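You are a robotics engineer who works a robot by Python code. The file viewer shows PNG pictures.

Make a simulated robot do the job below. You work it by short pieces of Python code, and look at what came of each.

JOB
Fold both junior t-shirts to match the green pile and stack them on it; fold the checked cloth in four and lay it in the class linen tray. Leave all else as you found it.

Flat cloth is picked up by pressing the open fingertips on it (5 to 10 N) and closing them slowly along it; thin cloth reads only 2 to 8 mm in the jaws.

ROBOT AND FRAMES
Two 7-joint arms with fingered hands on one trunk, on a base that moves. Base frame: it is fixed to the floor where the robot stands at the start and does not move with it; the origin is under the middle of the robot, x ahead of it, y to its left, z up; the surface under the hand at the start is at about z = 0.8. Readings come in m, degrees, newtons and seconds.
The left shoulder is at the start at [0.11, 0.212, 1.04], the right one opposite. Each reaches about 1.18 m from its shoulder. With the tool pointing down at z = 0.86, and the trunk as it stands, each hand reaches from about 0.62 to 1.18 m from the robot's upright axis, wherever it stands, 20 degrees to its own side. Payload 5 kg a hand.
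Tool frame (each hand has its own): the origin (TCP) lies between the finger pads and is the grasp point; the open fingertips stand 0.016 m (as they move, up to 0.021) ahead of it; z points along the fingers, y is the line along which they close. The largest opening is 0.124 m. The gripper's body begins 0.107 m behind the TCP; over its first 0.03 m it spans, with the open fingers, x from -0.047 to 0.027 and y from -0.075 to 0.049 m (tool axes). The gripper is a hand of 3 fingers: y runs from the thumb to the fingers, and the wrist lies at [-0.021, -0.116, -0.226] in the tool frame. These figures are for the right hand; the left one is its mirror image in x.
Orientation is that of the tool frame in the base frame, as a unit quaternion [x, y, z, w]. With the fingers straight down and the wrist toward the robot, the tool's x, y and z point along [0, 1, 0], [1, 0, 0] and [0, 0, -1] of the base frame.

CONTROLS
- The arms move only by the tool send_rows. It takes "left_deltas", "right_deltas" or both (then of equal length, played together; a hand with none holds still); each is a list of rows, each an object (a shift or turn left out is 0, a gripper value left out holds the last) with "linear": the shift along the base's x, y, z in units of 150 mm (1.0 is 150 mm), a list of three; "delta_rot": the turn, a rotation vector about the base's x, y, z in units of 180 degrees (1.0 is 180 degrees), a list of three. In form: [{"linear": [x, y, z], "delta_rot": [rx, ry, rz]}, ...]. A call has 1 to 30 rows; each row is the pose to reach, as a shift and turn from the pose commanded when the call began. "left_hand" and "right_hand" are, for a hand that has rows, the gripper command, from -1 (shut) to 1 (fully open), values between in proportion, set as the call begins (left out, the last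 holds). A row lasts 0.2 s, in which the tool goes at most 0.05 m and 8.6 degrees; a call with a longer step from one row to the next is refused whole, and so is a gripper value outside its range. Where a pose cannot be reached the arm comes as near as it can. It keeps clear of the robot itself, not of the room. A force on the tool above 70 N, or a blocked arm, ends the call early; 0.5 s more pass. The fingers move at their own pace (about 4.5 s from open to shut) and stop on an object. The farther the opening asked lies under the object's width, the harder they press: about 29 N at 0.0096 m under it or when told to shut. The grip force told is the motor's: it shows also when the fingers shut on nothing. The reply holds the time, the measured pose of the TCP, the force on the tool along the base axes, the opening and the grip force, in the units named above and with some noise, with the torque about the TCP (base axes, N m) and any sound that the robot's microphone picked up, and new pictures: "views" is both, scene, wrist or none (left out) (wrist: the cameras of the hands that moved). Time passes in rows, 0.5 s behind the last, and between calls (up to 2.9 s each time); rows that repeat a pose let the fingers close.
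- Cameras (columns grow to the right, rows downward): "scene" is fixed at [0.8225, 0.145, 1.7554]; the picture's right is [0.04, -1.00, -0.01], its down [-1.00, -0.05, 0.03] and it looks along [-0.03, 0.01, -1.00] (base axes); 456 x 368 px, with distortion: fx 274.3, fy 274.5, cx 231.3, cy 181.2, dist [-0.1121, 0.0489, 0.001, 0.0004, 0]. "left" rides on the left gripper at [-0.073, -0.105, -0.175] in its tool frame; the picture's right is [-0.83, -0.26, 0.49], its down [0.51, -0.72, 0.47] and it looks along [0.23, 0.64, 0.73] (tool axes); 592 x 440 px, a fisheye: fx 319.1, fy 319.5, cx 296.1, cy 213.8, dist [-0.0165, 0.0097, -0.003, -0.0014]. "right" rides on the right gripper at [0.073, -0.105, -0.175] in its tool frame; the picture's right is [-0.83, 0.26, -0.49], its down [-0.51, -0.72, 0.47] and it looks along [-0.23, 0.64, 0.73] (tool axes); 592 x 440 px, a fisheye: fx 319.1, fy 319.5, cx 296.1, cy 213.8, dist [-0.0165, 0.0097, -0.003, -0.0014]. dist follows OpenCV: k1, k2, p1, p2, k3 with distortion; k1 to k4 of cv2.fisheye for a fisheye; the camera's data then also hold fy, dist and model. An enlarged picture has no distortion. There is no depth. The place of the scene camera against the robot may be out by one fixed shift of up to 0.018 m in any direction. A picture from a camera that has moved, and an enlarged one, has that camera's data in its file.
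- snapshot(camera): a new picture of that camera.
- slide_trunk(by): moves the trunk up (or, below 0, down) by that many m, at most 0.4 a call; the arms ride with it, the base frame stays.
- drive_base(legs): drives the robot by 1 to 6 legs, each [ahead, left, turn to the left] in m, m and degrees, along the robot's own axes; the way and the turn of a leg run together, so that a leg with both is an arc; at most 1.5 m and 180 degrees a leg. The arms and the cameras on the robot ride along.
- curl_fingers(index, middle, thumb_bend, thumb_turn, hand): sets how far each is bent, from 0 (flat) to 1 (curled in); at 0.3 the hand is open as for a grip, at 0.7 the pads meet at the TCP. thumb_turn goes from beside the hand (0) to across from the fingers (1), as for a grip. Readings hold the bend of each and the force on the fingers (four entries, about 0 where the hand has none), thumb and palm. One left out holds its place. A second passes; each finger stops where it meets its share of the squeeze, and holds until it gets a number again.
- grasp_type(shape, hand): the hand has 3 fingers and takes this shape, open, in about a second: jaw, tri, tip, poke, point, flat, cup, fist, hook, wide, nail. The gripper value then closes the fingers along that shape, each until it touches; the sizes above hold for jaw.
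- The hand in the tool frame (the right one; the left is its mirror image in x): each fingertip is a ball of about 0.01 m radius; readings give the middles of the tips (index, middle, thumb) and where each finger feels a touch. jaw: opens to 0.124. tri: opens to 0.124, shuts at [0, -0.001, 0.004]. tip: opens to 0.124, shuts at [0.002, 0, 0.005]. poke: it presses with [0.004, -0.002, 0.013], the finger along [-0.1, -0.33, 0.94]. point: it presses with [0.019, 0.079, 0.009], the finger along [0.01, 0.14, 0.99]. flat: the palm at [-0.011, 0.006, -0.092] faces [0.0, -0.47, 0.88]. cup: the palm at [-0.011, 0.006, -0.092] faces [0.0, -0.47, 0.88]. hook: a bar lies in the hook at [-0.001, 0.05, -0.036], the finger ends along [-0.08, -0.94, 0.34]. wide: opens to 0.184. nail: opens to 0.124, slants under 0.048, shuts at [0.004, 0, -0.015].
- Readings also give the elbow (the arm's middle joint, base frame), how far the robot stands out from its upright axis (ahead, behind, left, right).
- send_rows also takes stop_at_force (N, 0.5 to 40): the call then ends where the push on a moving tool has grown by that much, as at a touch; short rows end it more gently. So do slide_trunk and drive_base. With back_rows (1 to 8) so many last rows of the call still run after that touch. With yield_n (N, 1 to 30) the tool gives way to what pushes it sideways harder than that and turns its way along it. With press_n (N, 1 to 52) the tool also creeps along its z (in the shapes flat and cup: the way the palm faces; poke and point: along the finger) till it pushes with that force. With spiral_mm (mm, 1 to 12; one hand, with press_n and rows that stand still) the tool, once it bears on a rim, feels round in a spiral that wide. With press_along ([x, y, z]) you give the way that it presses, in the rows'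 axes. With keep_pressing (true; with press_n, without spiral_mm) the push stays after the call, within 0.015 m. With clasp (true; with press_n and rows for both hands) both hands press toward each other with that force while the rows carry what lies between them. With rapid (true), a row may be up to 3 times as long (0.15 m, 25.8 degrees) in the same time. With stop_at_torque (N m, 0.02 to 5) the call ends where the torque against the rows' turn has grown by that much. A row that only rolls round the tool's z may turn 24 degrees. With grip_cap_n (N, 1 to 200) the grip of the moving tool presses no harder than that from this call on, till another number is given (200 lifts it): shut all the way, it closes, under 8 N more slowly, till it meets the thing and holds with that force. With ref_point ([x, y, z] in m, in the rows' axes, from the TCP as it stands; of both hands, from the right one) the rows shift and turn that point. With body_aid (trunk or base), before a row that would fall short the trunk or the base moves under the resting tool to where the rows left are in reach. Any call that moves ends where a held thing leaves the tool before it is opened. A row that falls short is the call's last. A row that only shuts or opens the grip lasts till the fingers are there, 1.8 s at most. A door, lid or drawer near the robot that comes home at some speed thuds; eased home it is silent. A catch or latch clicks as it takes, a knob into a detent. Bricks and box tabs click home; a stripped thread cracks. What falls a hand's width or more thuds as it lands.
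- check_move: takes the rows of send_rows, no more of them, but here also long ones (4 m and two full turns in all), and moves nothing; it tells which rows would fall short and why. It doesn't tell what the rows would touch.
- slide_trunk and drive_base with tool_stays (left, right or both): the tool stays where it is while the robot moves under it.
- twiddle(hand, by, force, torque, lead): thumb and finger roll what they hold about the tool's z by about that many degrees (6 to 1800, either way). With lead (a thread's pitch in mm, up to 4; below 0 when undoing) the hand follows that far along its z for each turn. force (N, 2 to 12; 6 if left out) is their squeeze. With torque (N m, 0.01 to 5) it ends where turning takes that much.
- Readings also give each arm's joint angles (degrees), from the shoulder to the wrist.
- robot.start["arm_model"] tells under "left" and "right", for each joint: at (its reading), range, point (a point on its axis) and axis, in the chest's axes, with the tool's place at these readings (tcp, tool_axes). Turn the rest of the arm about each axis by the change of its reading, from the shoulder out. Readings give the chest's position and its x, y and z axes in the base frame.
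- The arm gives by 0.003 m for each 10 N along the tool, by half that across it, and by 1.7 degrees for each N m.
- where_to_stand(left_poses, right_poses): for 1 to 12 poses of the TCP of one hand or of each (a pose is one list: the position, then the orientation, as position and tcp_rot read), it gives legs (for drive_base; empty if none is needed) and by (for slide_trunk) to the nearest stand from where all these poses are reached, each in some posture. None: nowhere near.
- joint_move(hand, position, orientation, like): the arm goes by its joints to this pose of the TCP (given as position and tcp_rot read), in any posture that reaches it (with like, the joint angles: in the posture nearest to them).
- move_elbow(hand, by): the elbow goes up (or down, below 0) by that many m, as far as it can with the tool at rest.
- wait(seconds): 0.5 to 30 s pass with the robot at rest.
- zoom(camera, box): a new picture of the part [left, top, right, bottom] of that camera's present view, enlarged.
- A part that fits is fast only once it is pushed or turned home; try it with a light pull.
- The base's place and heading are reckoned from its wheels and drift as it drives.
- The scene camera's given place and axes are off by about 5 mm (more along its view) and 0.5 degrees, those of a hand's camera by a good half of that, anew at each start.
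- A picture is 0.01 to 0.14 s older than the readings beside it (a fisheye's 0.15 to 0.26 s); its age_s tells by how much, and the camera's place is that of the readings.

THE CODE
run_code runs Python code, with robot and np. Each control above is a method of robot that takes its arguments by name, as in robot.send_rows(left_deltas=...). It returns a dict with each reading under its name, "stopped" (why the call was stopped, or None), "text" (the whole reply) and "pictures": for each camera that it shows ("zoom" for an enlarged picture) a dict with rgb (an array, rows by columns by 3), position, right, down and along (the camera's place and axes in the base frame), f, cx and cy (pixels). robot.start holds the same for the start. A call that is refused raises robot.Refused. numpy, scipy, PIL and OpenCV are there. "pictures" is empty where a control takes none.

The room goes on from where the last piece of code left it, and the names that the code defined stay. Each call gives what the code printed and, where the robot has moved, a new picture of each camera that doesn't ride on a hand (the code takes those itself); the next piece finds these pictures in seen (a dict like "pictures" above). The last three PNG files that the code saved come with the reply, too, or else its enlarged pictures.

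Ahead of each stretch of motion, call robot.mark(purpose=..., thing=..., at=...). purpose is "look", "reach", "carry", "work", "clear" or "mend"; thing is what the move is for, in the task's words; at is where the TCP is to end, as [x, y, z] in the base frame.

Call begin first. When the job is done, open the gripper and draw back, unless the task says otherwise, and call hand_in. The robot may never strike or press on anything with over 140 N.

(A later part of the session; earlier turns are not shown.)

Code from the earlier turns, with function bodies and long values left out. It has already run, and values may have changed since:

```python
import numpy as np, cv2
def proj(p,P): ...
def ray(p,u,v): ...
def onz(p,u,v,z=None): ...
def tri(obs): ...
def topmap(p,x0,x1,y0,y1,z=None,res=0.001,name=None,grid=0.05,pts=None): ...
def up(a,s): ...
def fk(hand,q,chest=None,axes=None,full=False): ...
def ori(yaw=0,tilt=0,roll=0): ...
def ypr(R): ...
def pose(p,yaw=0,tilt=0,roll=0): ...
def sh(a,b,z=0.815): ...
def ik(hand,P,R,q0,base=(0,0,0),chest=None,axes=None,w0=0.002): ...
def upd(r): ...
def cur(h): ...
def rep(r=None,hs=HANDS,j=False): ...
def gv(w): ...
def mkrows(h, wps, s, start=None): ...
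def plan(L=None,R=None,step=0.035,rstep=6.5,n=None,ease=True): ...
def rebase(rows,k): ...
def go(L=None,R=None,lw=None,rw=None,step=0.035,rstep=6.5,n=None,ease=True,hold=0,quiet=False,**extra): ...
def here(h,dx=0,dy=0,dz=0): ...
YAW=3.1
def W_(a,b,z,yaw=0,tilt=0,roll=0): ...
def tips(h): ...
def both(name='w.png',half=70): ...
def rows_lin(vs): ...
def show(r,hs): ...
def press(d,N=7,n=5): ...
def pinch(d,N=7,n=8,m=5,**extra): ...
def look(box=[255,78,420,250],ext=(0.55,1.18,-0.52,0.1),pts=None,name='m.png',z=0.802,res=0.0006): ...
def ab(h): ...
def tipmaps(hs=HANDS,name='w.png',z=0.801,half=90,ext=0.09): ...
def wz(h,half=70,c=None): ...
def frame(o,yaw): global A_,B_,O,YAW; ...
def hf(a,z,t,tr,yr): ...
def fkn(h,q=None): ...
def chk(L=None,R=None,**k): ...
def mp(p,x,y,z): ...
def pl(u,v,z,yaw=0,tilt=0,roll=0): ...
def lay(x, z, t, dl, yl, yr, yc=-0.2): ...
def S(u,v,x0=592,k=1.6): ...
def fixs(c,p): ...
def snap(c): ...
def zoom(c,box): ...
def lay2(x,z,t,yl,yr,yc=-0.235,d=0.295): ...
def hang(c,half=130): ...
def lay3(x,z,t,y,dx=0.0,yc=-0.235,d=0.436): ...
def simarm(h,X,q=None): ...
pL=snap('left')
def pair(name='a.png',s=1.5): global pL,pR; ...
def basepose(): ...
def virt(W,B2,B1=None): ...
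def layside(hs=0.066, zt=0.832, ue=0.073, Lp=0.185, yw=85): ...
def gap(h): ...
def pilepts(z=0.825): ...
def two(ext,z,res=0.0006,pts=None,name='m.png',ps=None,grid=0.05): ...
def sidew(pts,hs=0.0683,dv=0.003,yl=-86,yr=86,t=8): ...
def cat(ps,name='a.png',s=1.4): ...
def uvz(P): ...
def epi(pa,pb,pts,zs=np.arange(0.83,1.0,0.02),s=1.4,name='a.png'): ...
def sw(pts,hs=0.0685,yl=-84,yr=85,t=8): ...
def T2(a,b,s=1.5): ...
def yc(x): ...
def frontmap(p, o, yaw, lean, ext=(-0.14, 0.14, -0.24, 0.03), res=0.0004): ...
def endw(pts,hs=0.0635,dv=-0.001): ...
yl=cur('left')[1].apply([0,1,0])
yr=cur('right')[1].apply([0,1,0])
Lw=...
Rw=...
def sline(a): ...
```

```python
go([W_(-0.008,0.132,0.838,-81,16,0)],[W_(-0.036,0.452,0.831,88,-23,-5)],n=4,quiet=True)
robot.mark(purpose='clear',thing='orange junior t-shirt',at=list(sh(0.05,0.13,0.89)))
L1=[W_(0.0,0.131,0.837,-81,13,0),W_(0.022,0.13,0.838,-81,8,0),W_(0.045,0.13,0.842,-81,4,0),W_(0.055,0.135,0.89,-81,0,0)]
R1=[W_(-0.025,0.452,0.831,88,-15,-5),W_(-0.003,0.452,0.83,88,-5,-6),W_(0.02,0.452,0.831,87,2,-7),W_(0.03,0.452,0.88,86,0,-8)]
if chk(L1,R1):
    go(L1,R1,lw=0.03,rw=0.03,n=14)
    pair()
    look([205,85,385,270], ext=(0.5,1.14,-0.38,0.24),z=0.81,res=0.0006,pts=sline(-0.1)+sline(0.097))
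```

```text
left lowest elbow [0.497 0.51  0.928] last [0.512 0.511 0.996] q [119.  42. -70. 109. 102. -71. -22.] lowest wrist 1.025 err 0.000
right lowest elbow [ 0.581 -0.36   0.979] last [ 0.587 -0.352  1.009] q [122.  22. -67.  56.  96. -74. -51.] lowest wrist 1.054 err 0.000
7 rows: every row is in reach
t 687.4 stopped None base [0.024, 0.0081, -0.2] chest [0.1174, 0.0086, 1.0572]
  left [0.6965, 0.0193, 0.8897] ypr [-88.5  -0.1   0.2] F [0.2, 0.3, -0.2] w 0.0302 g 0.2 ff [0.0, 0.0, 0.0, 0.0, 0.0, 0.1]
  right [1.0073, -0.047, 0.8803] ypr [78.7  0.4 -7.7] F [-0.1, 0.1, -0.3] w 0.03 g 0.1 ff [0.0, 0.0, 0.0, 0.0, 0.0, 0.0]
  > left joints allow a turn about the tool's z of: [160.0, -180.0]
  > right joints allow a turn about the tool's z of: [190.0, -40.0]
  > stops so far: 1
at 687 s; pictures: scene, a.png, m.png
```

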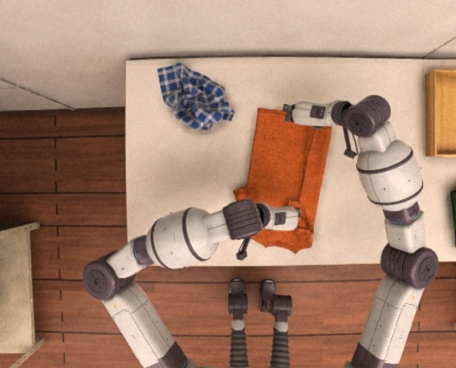

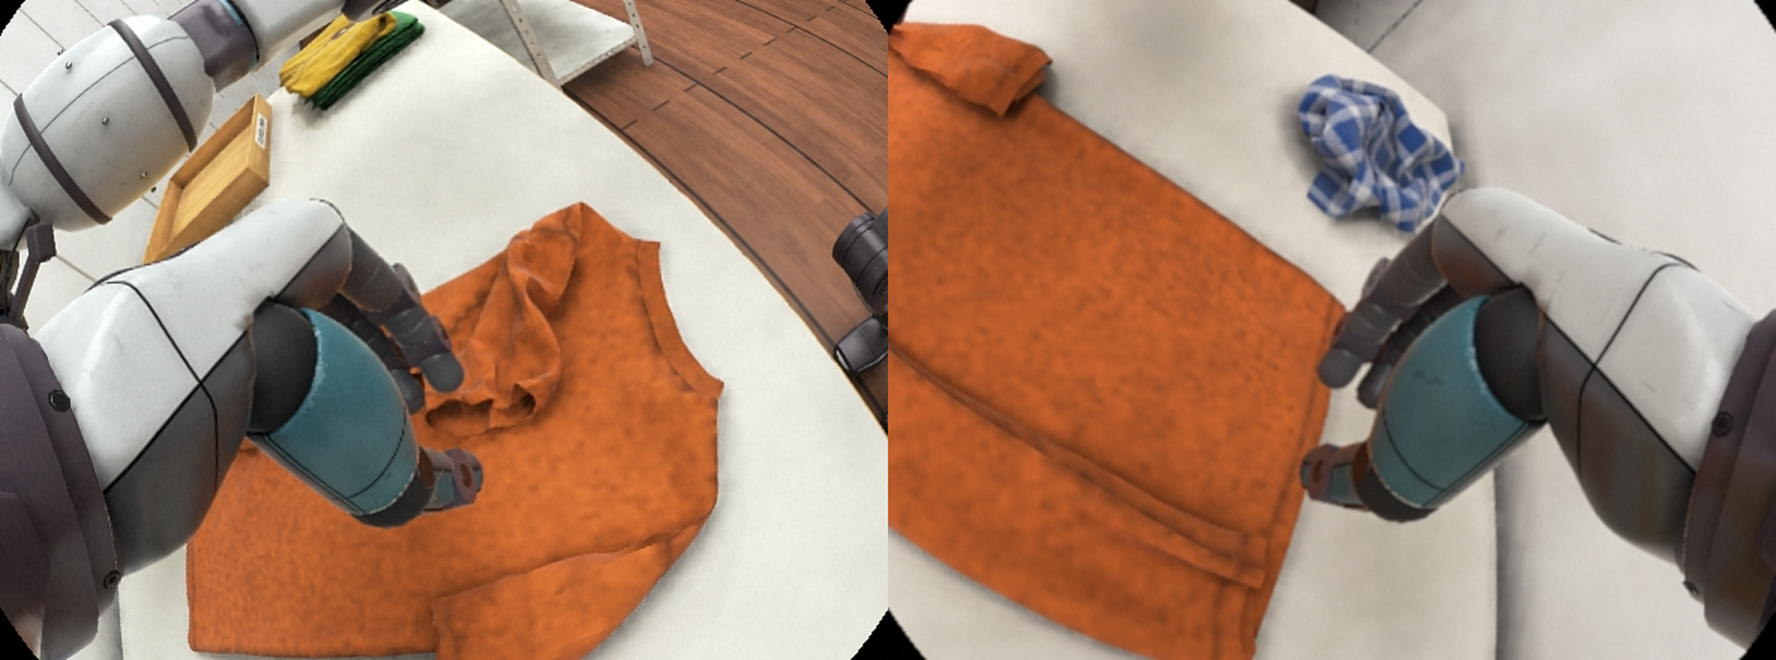

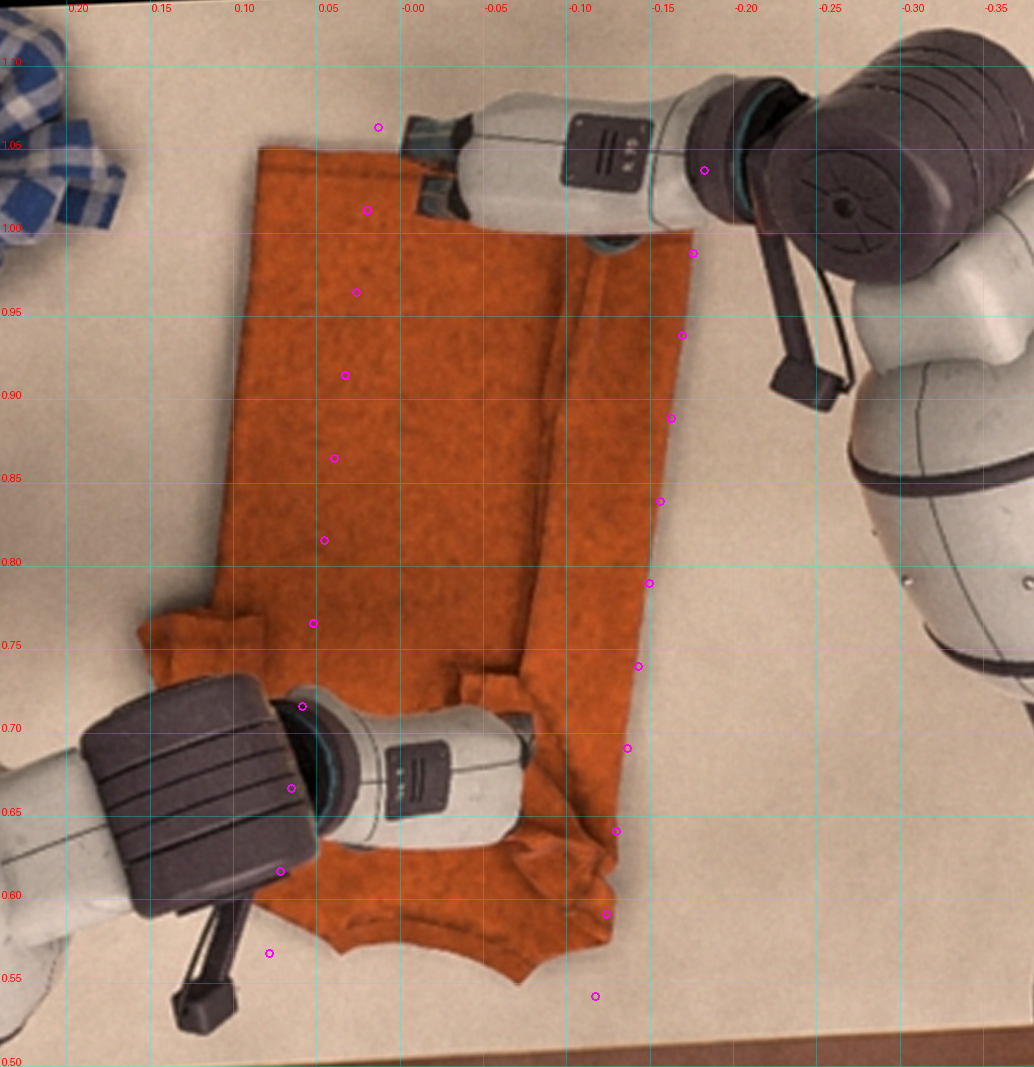

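```python
robot.mark(purpose='reach',thing='orange junior t-shirt',at=[0.752,0.106,0.822])
L2=[[0.74,0.09,0.885,-88,0,0],[0.751,0.106,0.857,-90,0,0]]
R2=[W_(0.135,0.45,0.88,82,0,-10),W_(0.1535,0.45,0.848,82,0,-9)]
if chk(L2,R2):
    go(L2,R2,lw=0.044,rw=0.033,n=8)
    pair();tipmaps(z=0.806)
```

```text
left lowest elbow [0.484 0.542 0.979] last [0.484 0.542 0.979] q [115.  46. -68. 101. 106. -74. -38.] lowest wrist 1.082 err 0.000
right lowest elbow [ 0.607 -0.267  1.007] last [ 0.607 -0.267  1.007] q [122.  11. -71.  51.  91. -66. -43.] lowest wrist 1.074 err 0.000
5 rows: every row is in reach
t 689.7 stopped None base [0.024, 0.0081, -0.2] chest [0.1172, 0.0083, 1.0574]
  left [0.7501, 0.1059, 0.8574] ypr [-90.    0.1   0.1] F [0.0, 0.1, -0.1] w 0.0422 g 0.1 ff [0.0, 0.0, 0.0, 0.0, 0.0, 0.0]
  right [1.0207, 0.0754, 0.8478] ypr [74.4 -0.4 -9.1] F [0.0, -0.1, 0.0] w 0.0318 g 0.0 ff [0.0, 0.1, 0.0, 0.0, 0.1, 0.0]
  > left joints allow a turn about the tool's z of: [140.0, -190.0]
  > right joints allow a turn about the tool's z of: [140.0, -30.0]
  > stops so far: 1
at 690 s; pictures: scene, a.png, w.png
```

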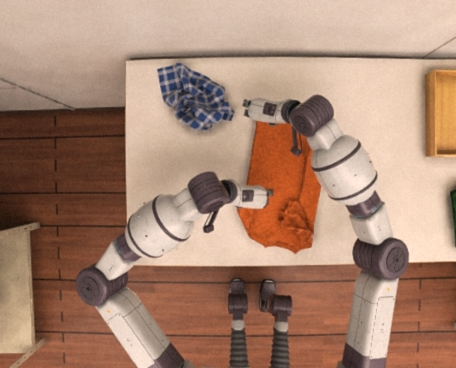

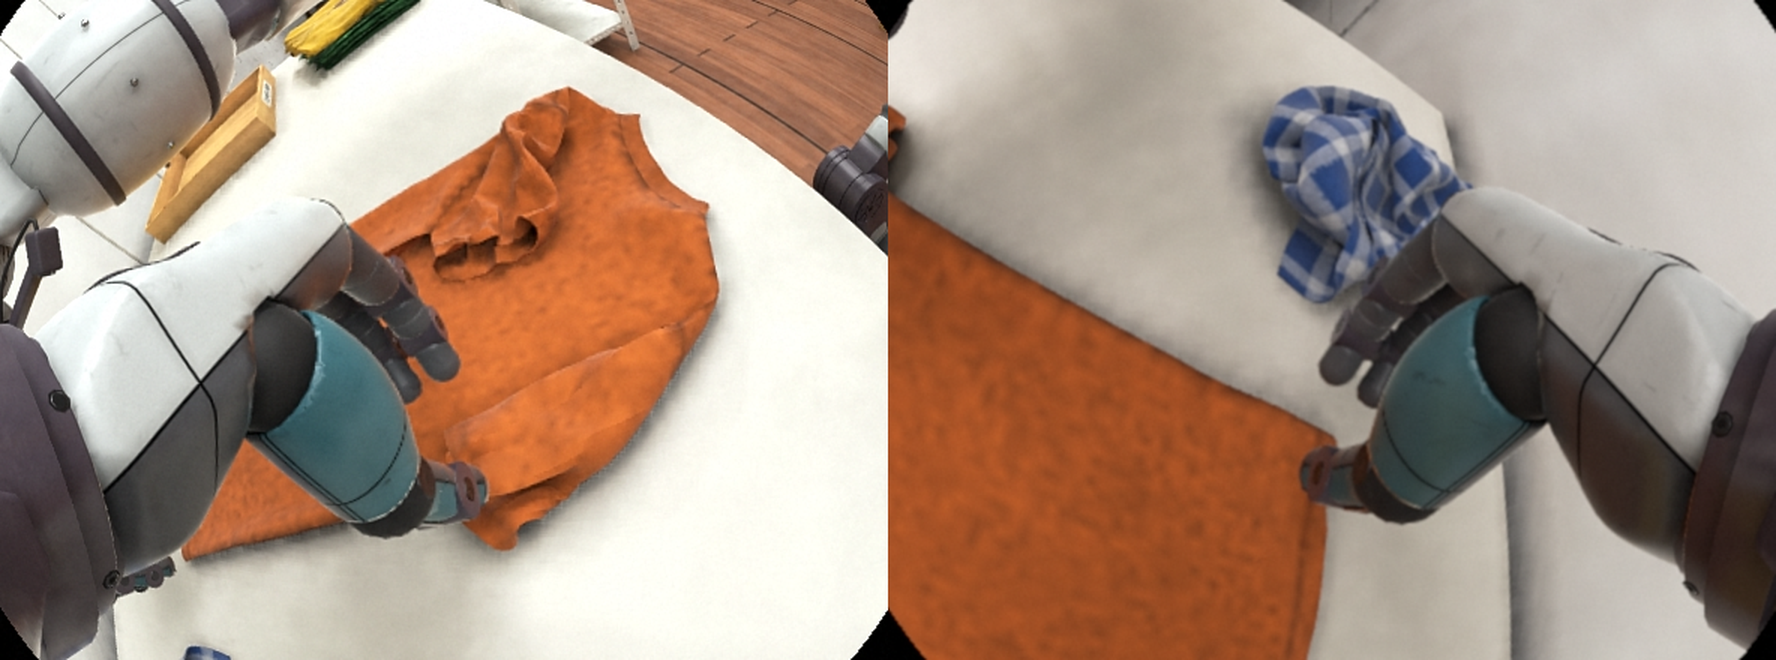

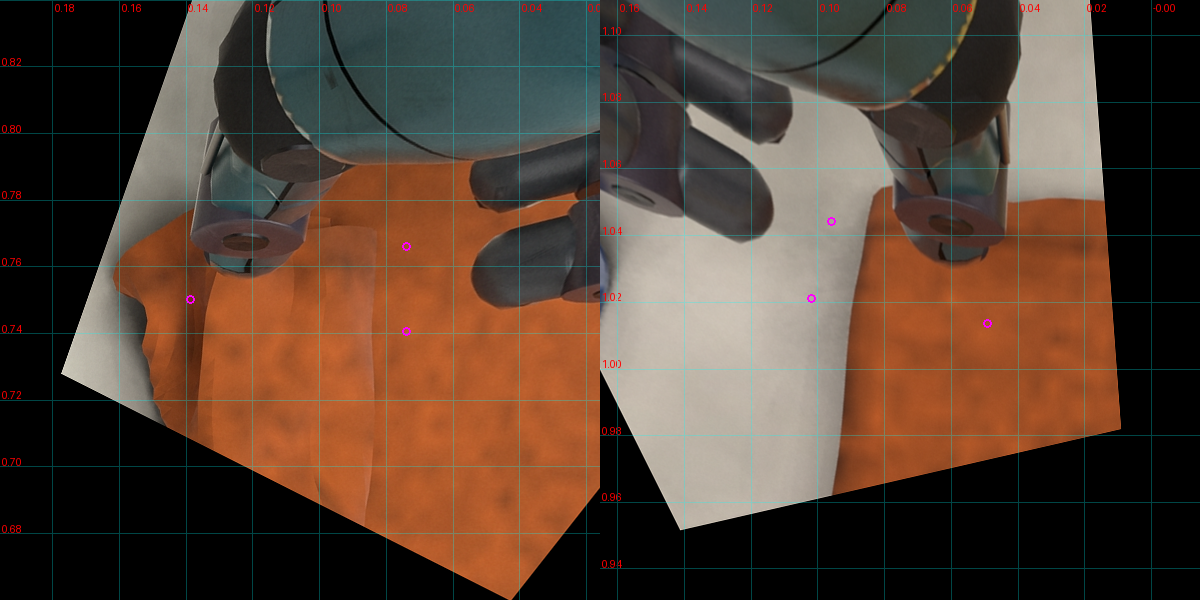

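```python
print(cur('left'),cur('right'))
pair()
```

```text
(array([0.7501, 0.1059, 0.8574]), Rotation.from_matrix(array([[ 9.999980e-01, -1.999996e-06,  1.999996e-03],
                            [ 1.999996e-06, -9.999980e-01, -1.999996e-03],
                            [ 1.999996e-03,  1.999996e-03, -9.999960e-01]]))) (array([1.0207, 0.0754, 0.8478]), Rotation.from_matrix(array([[-0.95088519,  0.27067098,  0.15018183],
                            [ 0.266307  ,  0.96265036, -0.04883507],
                            [-0.15779083, -0.00644207, -0.98745154]])))
at 690 s; pictures: a.png
```

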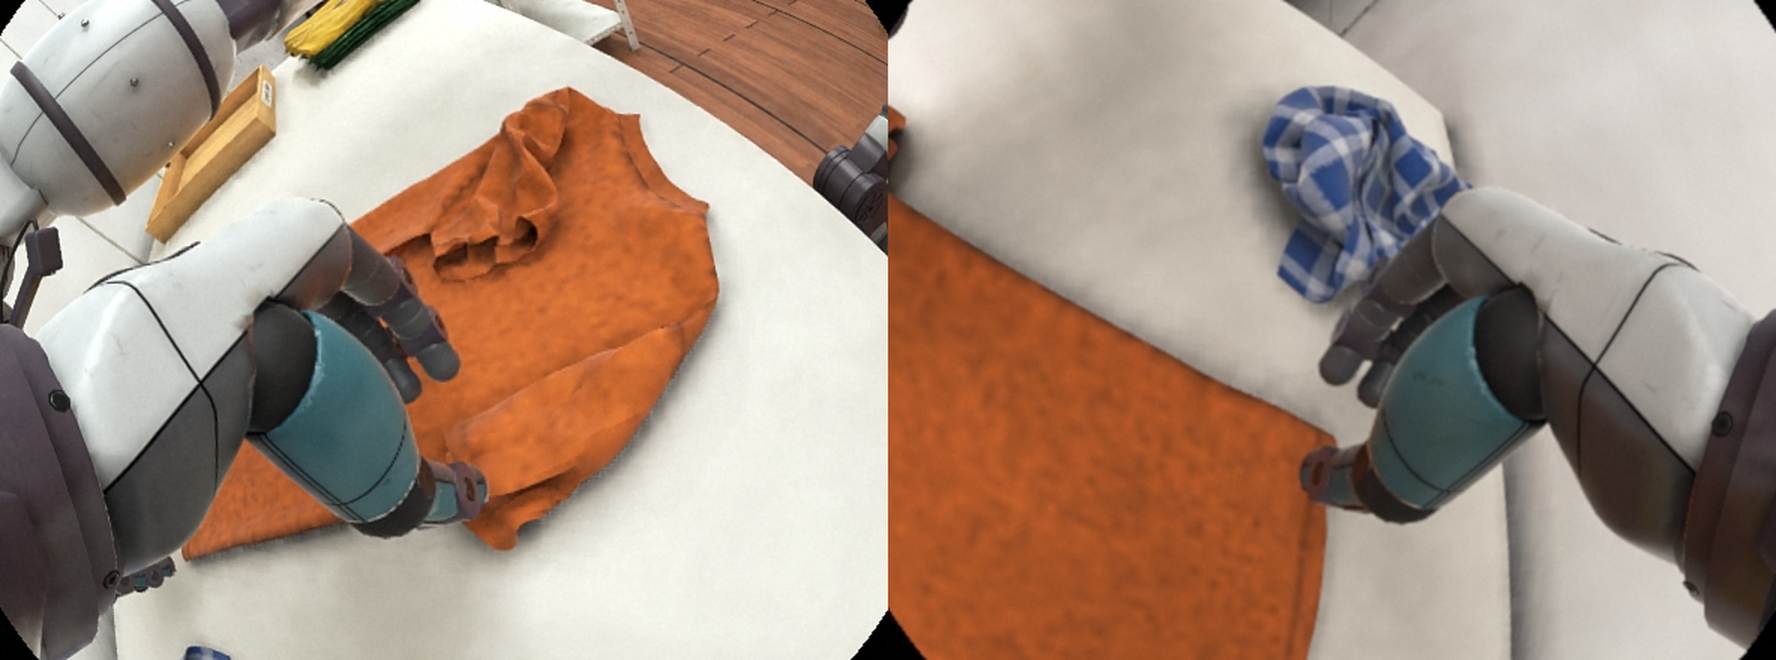

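```python
Z=look(box=[205,85,385,270], ext=(0.5,1.14,-0.38,0.24),pts=sline(0.098)+sline(-0.098)+sline(0)+list(tips('left'))+list(tips('right')),name='m.png',res=0.0007)
topmap(pL,0.5,0.9,-0.15,0.25,z=0.808,res=0.0005,name='w.png',pts=sline(0.098)+sline(-0.098)+sline(0)+list(tips('left')))
print(ab('left'),ab('right'));print(tips('left'),tips('right'))
```

```text
[0.14830568 0.1772587  0.8574    ] [0.153387   0.44952473 0.8478    ]
[[0.74060915 0.07389085 0.85284502]
 [0.7662101  0.0739899  0.85239602]
 [0.75010867 0.13869133 0.85303442]] [[1.02120251 0.10201347 0.84088908]
 [1.0442892  0.0960697  0.84509937]
 [1.01368526 0.0491994  0.84458569]]
at 690 s; pictures: m.png, w.png
```

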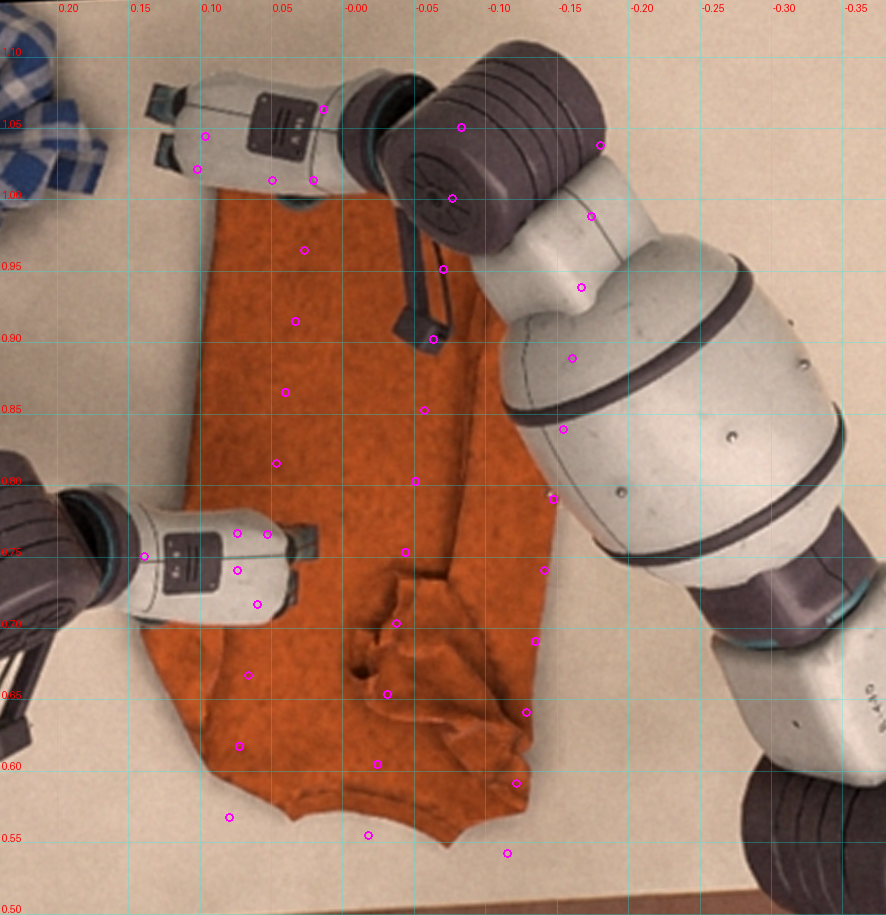

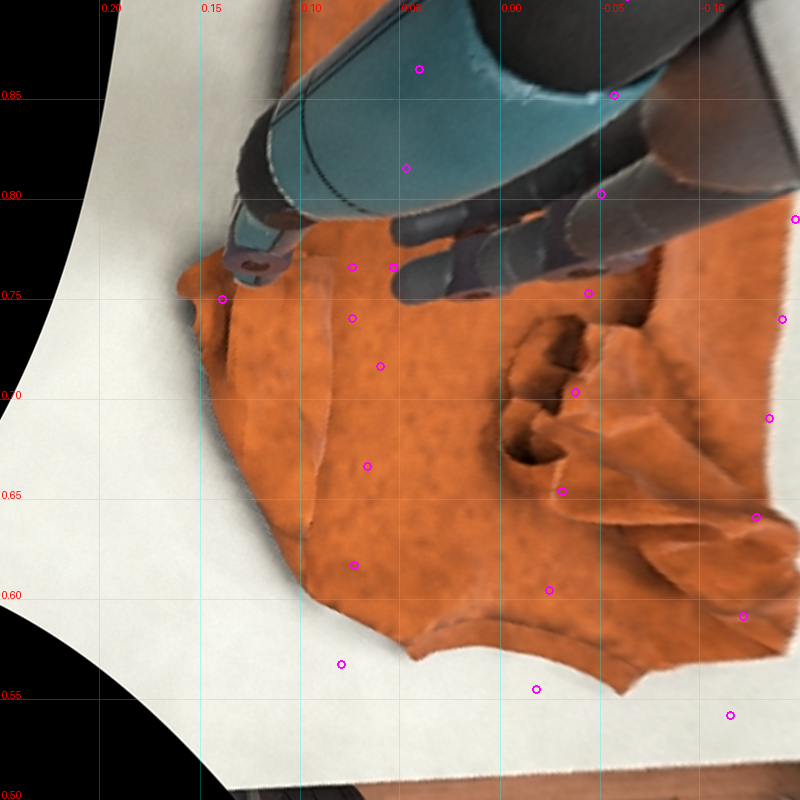

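```python
print(here('left',0,0.003,-0.036),here('right',0,0,-0.030))
robot.mark(purpose='reach',thing='orange t-shirt (left sleeve and hem corner)',at=[0.750,0.109,0.8215])
go([here('left',0,0.003,-0.036)],[here('right',0,0,-0.030)],n=4)
press({'right':[0,0,0]},6,4)
ty=cur('right')[1].as_matrix()[:,1];ty[2]=0;ty/=np.linalg.norm(ty)
pinch({'right':-0.014*ty},6,n=8,m=5,grip_cap_n=17)
pinch({'left':[0,0,0]},N=0,n=3,m=1,grip_cap_n=16)
print(gap('left'),gap('right'))
pair()
```

```text
[  0.7501       0.1089       0.8214     -89.99988541   0.11459164
   0.11459141] [ 1.0207      0.0754      0.8178     74.35444886 -0.37378885 -9.07869143]
t 691.0 stopped None base [0.024, 0.0081, -0.2] chest [0.1172, 0.0085, 1.0571]
  left [0.7504, 0.1087, 0.8207] ypr [-89.9   0.1   0.1] F [0.1, 0.2, 0.4] w 0.0422 g 0.0 ff [0.0, 0.0, 0.0, 0.0, 0.1, 0.1]
  right [1.0207, 0.0755, 0.8176] ypr [74.3 -0.3 -9. ] F [-0.1, 0.2, -0.4] w 0.0318 g 0.1 ff [0.0, 0.0, 0.0, 0.1, 0.0, 0.0]
  > left joints allow a turn about the tool's z of: [140.0, -190.0]
  > right joints allow a turn about the tool's z of: [150.0, -30.0]
  > stops so far: 1
t 692.3 stopped None base [0.024, 0.0081, -0.2] chest [0.1166, 0.0086, 1.0573]
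  right [1.0219, 0.0759, 0.8136] ypr [74.3  0.1 -9.1] F [0.3, 0.4, 5.9] w 0.0322 g 0.1 ff [5.8, 0.0, 0.1, 0.1, 0.1, 0.0]
  > stops so far: 1
t 694.3 stopped None base [0.024, 0.0081, -0.2] chest [0.1166, 0.0087, 1.0573]
  right [1.0177, 0.063, 0.8136] ypr [74.3 -0.1 -9. ] F [-0.6, 1.1, 5.5] w 0.0 g 17.4 ff [3.7, 0.0, 0.0, 0.0, 0.1, 0.0]
  > stops so far: 1
t 697.5 stopped None base [0.024, 0.0081, -0.2] chest [0.1166, 0.0087, 1.0573]
  left [0.7504, 0.1088, 0.8214] ypr [-90.    0.1   0.1] F [0.2, 0.1, 0.6] w 0.0 g 16.2 ff [0.0, 0.0, 0.1, 0.0, 0.0, 0.0]
  > stops so far: 1
[0.0215 0.0176] [0.0167 0.0131]
at 698 s; pictures: scene, a.png
```

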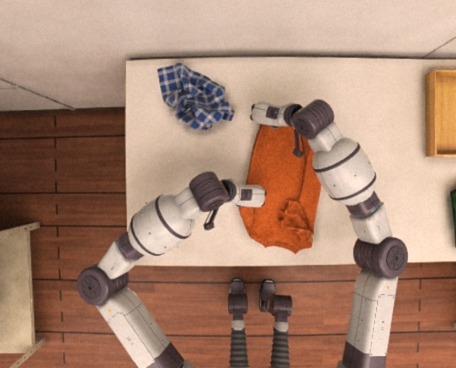

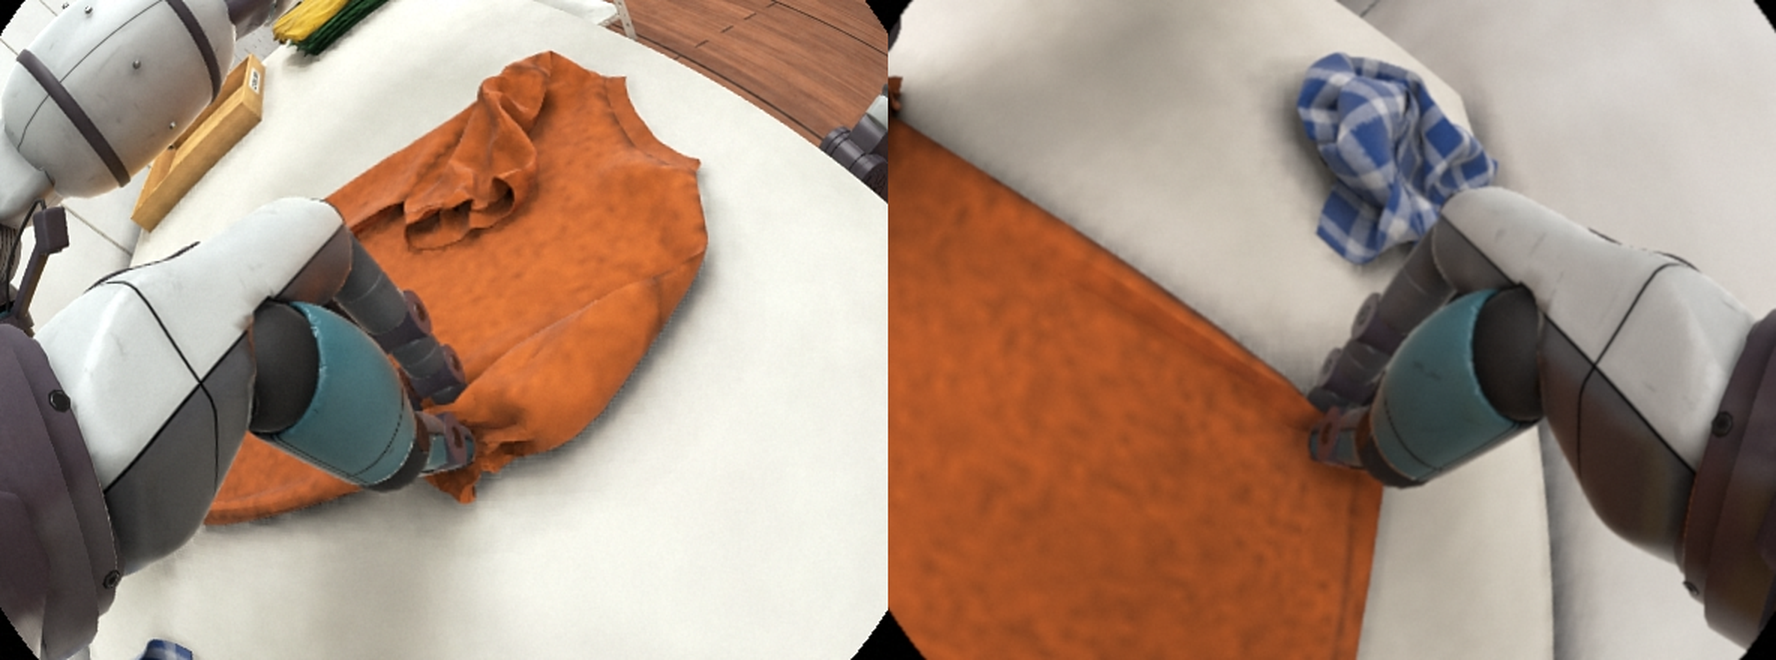

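```python
print(ab('left'),ab('right'))
aR,bR,zR=ab('right')
yl=-90-YAW
L=[W_(0.16,0.162,0.858,yl,0,0),W_(0.178,0.135,0.872,yl,0,0),W_(0.185,0.118,0.875,yl,0,0)]
R=[W_(aR-0.002,bR,0.822,74.3-YAW,0,-9),W_(aR-0.005,bR,0.829,74.3-YAW,2,-9),W_(aR-0.008,bR,0.835,74.3-YAW,4,-9)]
if chk(L,R):
    robot.mark(purpose='work',thing='orange t-shirt (fold left side in)',at=list(sh(0.0,0.125,0.84)))
    go(L,R,step=0.02)
pair()
two((0.5,0.9,-0.12,0.28),0.805,res=0.0005,pts=sline(0.098)+sline(0),ps=[pL,zoom('scene',[205,85,385,270])])
```

```text
[0.15122003 0.1771776  0.8214    ] [0.14062846 0.44838026 0.814     ]
left lowest elbow [0.475 0.549 0.974] last [0.435 0.589 0.989] q [115.  54. -66. 110. 109. -75. -36.] lowest wrist 1.068 err 0.000
right lowest elbow [ 0.598 -0.299  0.982] last [ 0.598 -0.299  0.982] q [119.  15. -68.  55.  91. -64. -44.] lowest wrist 1.044 err 0.000
4 rows: every row is in reach
t 699.2 stopped None base [0.024, 0.0081, -0.2] chest [0.1173, 0.0088, 1.0568]
  left [0.6962, 0.1501, 0.8744] ypr [-89.9  -0.2  -0.1] F [3.2, -0.8, -0.5] w 0.0 g 16.1 ff [0.1, 0.0, 0.0, 0.1, 0.1, 0.0]
  right [1.0174, 0.0544, 0.8314] ypr [74.   4.1 -9.2] F [-3.1, 1.1, 0.1] w 0.0 g 17.3 ff [0.0, 0.0, 0.0, 0.0, 0.0, 0.0]
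  > left joints allow a turn about the tool's z of: [150.0, -190.0]
  > right joints allow a turn about the tool's z of: [170.0, -30.0]
  > stops so far: 1
at 699 s; pictures: scene, a.png, m.png
```

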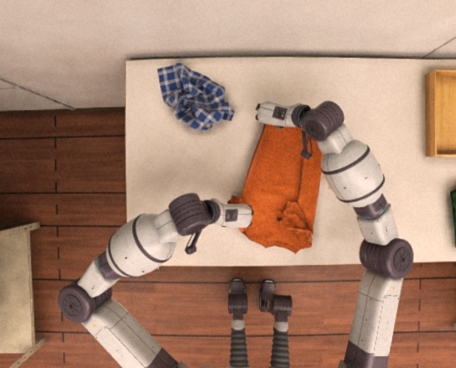

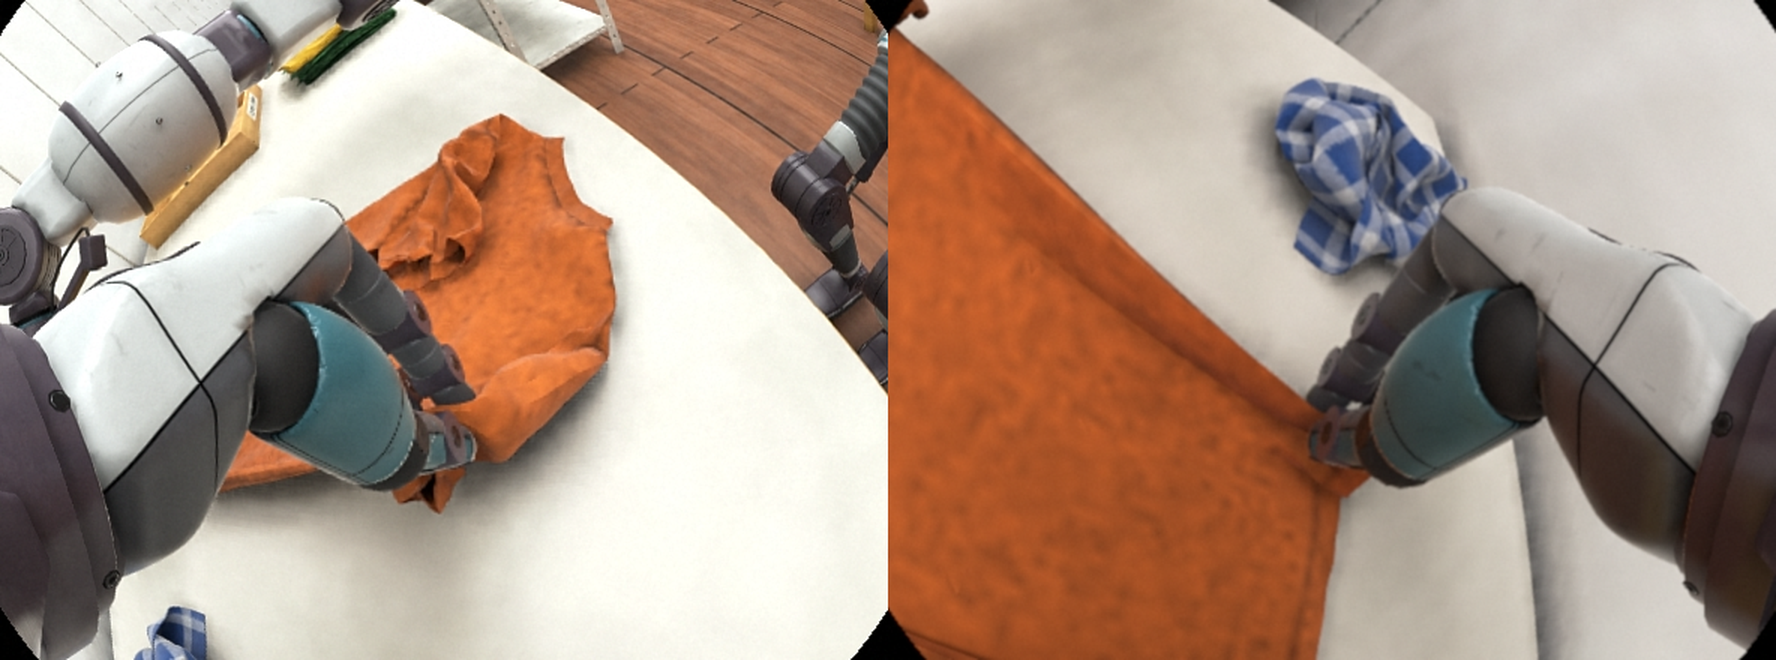

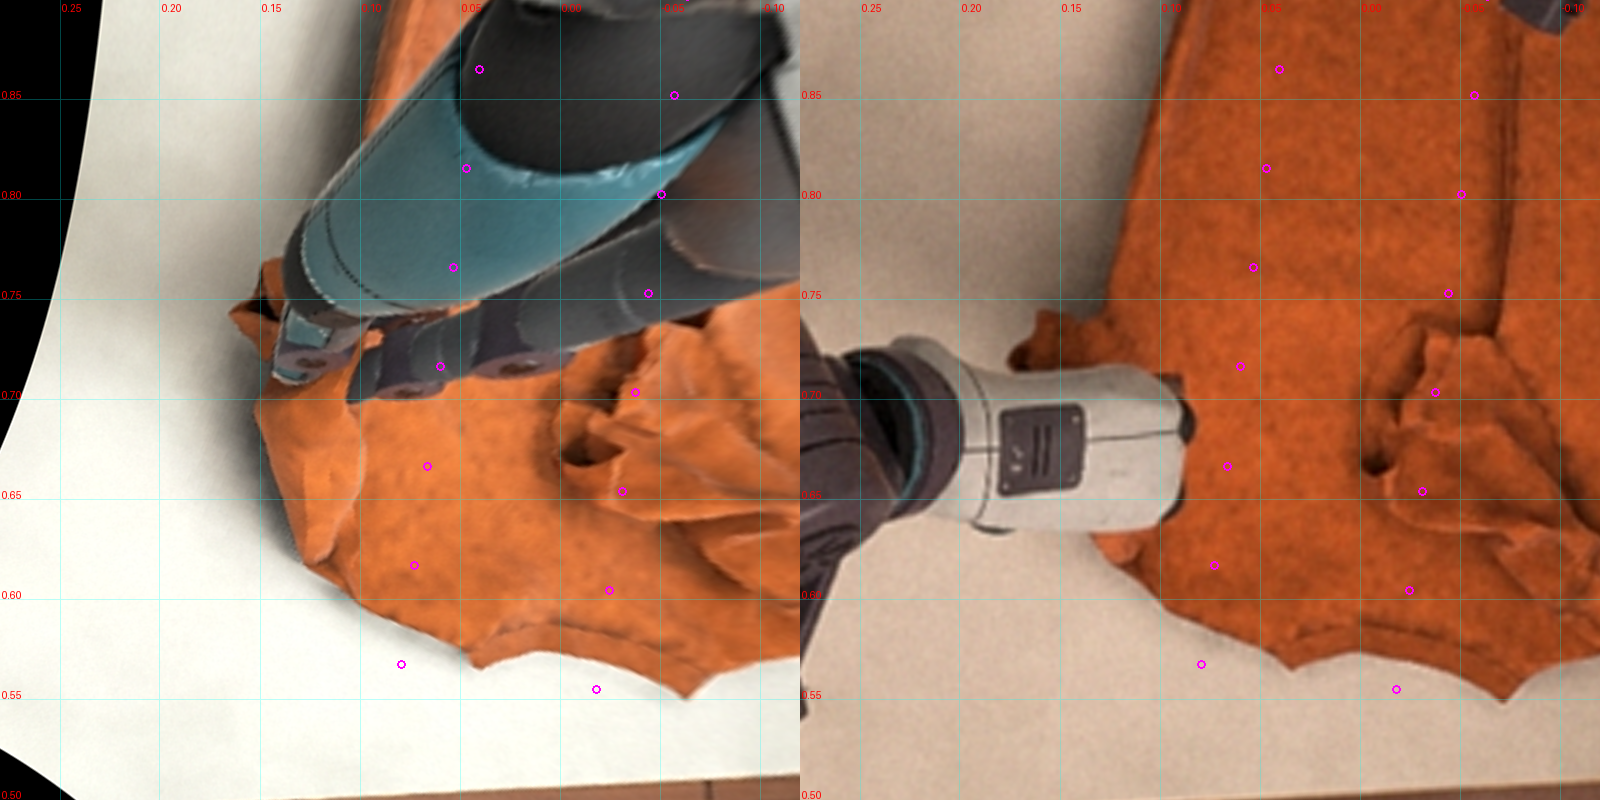

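```python
yr=74.3-YAW
L=[W_(0.15,0.121,0.892,yl,-3,0),W_(0.098,0.121,0.902,yl,-8,0),W_(0.045,0.12,0.882,yl,-14,0),W_(0.008,0.119,0.845,yl,-20,0)]
R=[W_(0.118,bR,0.845,yr,8,-9),W_(0.096,bR,0.851,yr,13,-9),W_(0.07,bR,0.843,yr,18,-9),W_(0.052,bR,0.831,yr,22,-9)]
if chk(L,R):
    go(L,R,step=0.022)
pair()
Z=look(box=[205,85,385,270], ext=(0.5,1.14,-0.38,0.24),pts=sline(0.098)+sline(-0.098)+sline(0),name='m.png',res=0.0007)
two((0.5,1.1,-0.15,0.2),0.805,res=0.0007,pts=sline(0.098)+sline(0),name='w.png')
```

```text
left lowest elbow [0.45  0.577 0.996] last [0.568 0.424 1.024] q [125.  29. -79. 107.  93. -83. -12.] lowest wrist 1.096 err 0.000
right lowest elbow [ 0.554 -0.39   0.913] last [ 0.554 -0.39   0.913] q [108.  26. -56.  64. 103. -58. -58.] lowest wrist 0.998 err 0.000
7 rows: every row is in reach
t 702.0 stopped None base [0.024, 0.0082, -0.1] chest [0.1173, 0.0089, 1.0572]
  left [0.6742, -0.0259, 0.8454] ypr [-90.1 -19.9  -0.5] F [2.4, 0.0, 0.1] w 0.0 g 15.9 ff [0.1, 0.1, 0.0, 0.0, 0.1, 0.1]
  right [1.0061, -0.0253, 0.8308] ypr [74.5 21.9 -9.1] F [-2.4, -0.2, 0.2] w 0.0 g 16.8 ff [0.1, 0.0, 0.0, 0.1, 0.0, 0.1]
  > left joints allow a turn about the tool's z of: [160.0, -200.0]
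  > right joints allow a turn about the tool's z of: [220.0, -60.0]
  > stops so far: 1
at 702 s; pictures: scene, a.png, m.png, w.png
```

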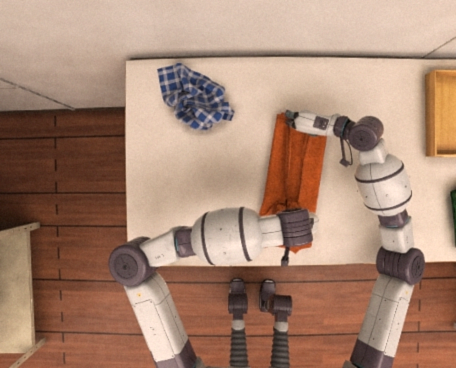

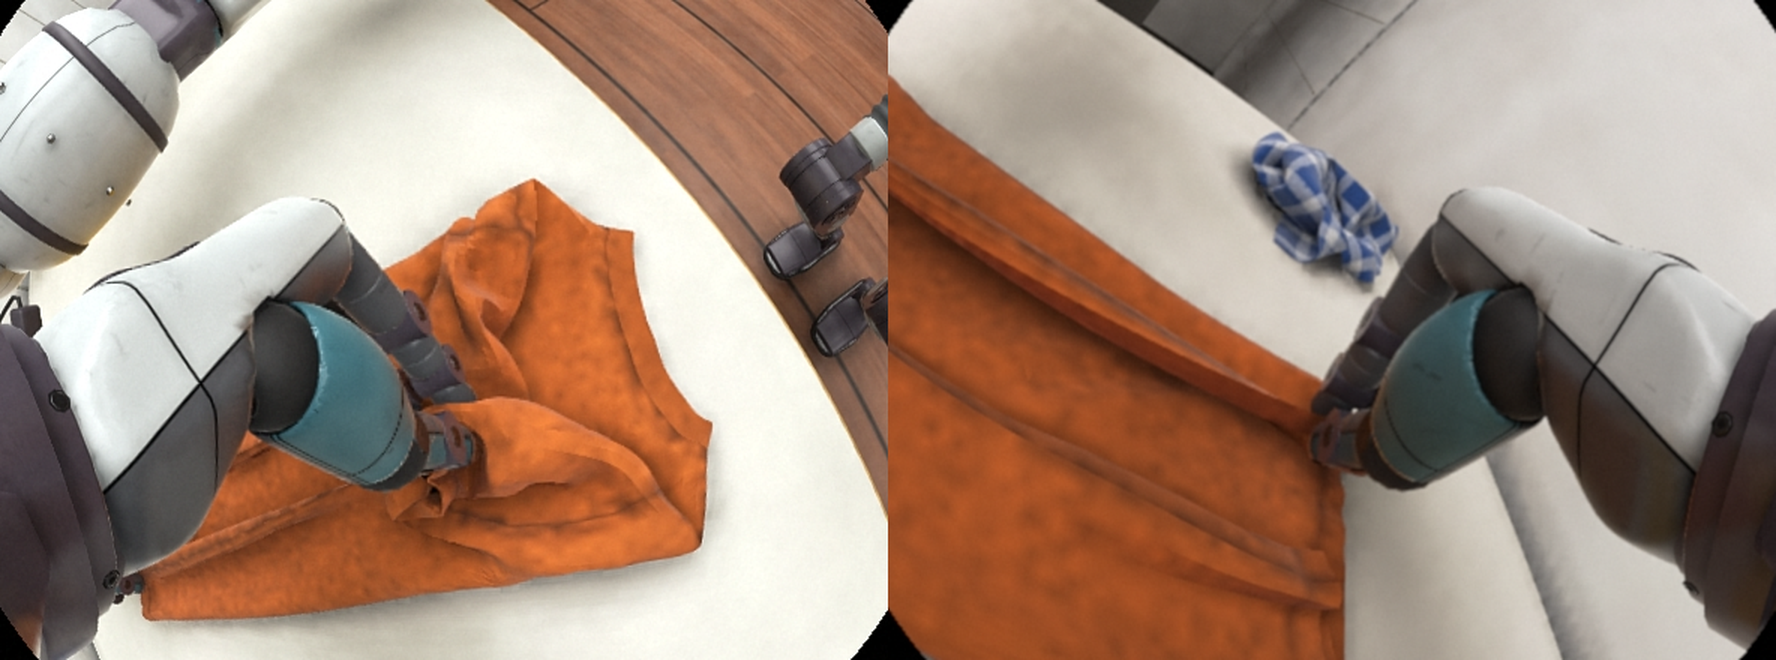

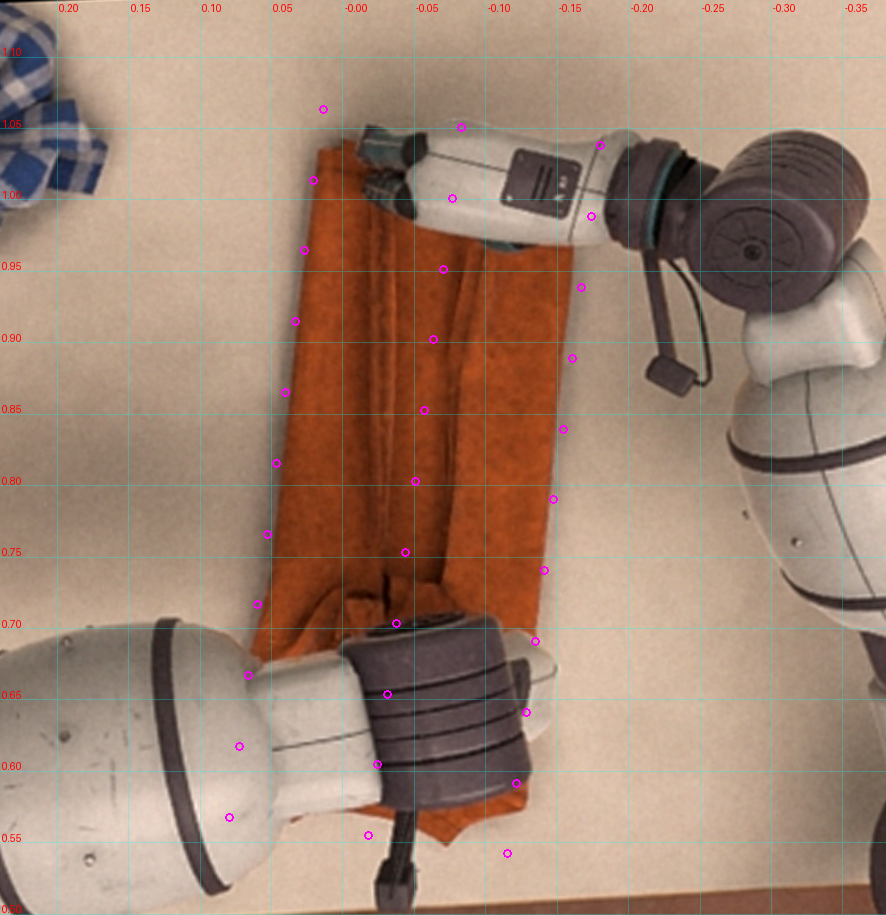

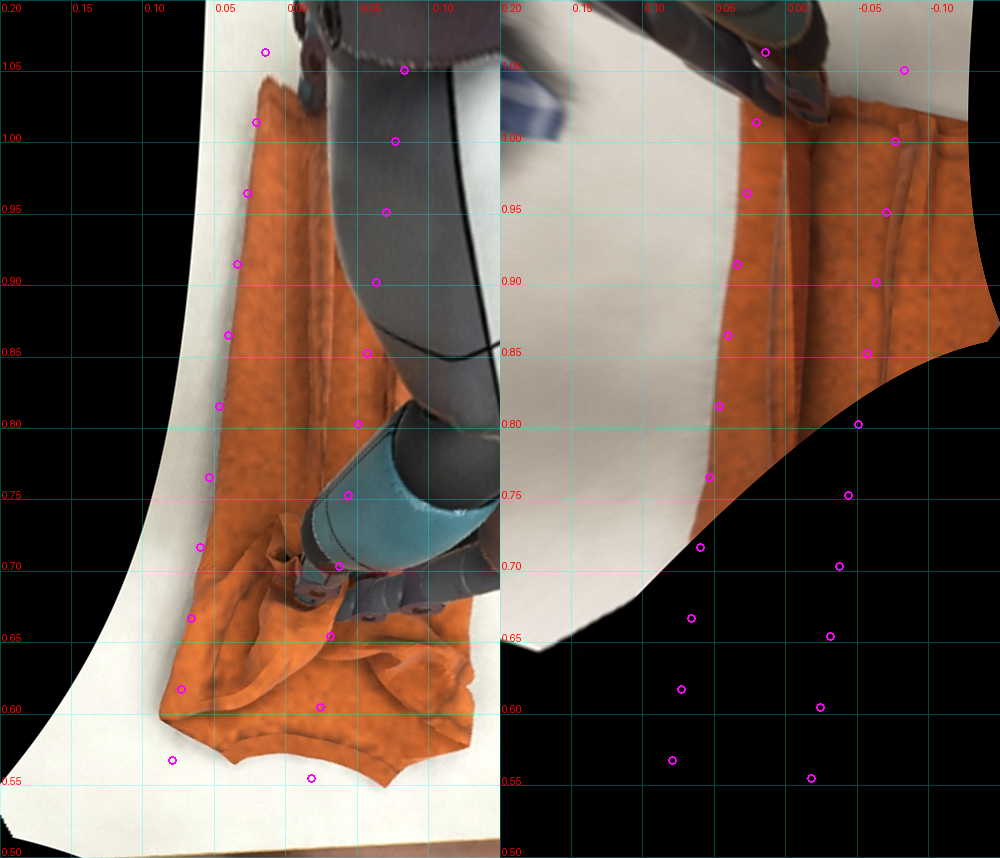

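```python
robot.mark(purpose='clear',thing='orange t-shirt',at=list(sh(-0.045,0.12,0.90)))
L=[W_(0.008,0.122,0.838,yl,-20,0)]
R=[W_(0.051,bR,0.826,yr,22,-9)]
go(L,R,lw=0.03,rw=0.03,n=2,hold=4,ease=False,quiet=True);rep()
L=[W_(-0.02,0.12,0.842,yl,-20,0),W_(-0.04,0.118,0.855,yl,-17,0),W_(-0.03,0.10,0.90,yl,-8,0),W_(0.02,0.07,0.935,yl+12,0,0)]
R=[W_(0.025,bR,0.826,yr,22,-9),W_(0.0,bR,0.834,yr,20,-9),W_(-0.03,bR-0.01,0.875,yr-3,14,-9),W_(-0.07,bR-0.04,0.93,yr-12,8,-6)]
if chk(L,R): go(L,R,step=0.025)
pair()
Z=look(box=[205,85,385,270], ext=(0.5,1.14,-0.38,0.24),pts=sline(0.098)+sline(-0.098)+sline(0),name='m.png',res=0.0007)
```

```text
t 703.2 stopped None base [0.024, 0.0081, -0.2] chest [0.1172, 0.0089, 1.0572]
  left [0.6769, -0.0256, 0.8377] ypr [-90.1 -20.    0.5] F [0.4, -0.1, -0.1] w 0.0314 g 0.0 ff [0.0, 0.0, 0.0, 0.1, 0.1, 0.1]
  right [1.0064, -0.0266, 0.8261] ypr [74.5 21.8 -9.2] F [-0.2, -0.4, -0.1] w 0.0312 g 0.0 ff [0.1, 0.0, 0.1, 0.1, 0.0, 0.0]
left lowest elbow [0.547 0.462 1.017] last [0.511 0.515 1.019] q [122.  42. -67. 121.  95. -71.   1.] lowest wrist 1.091 err 0.000
right lowest elbow [ 0.549 -0.399  0.91 ] last [ 0.52  -0.481  0.995] q [118.  39. -61.  78.  94. -68. -30.] lowest wrist 0.993 err 0.000
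7 rows: every row is in reach
t 705.5 stopped None base [0.024, 0.0081, -0.2] chest [0.1175, 0.0085, 1.0578]
  left [0.6266, -0.0076, 0.9355] ypr [-77.9  -0.1   0. ] F [0.7, -0.1, 0.0] w 0.0314 g 0.1 ff [0.0, 0.0, 0.0, 0.0, 0.0, 0.0]
  right [0.9516, -0.1409, 0.9298] ypr [62.2  8.2 -5.8] F [0.2, -0.1, 0.2] w 0.0312 g 0.0 ff [0.0, 0.1, 0.0, 0.0, 0.0, 0.0]
  > left joints allow a turn about the tool's z of: [180.0, -170.0]
  > right joints allow a turn about the tool's z of: [210.0, -130.0]
  > stops so far: 1
at 705 s; pictures: scene, a.png, m.png
```

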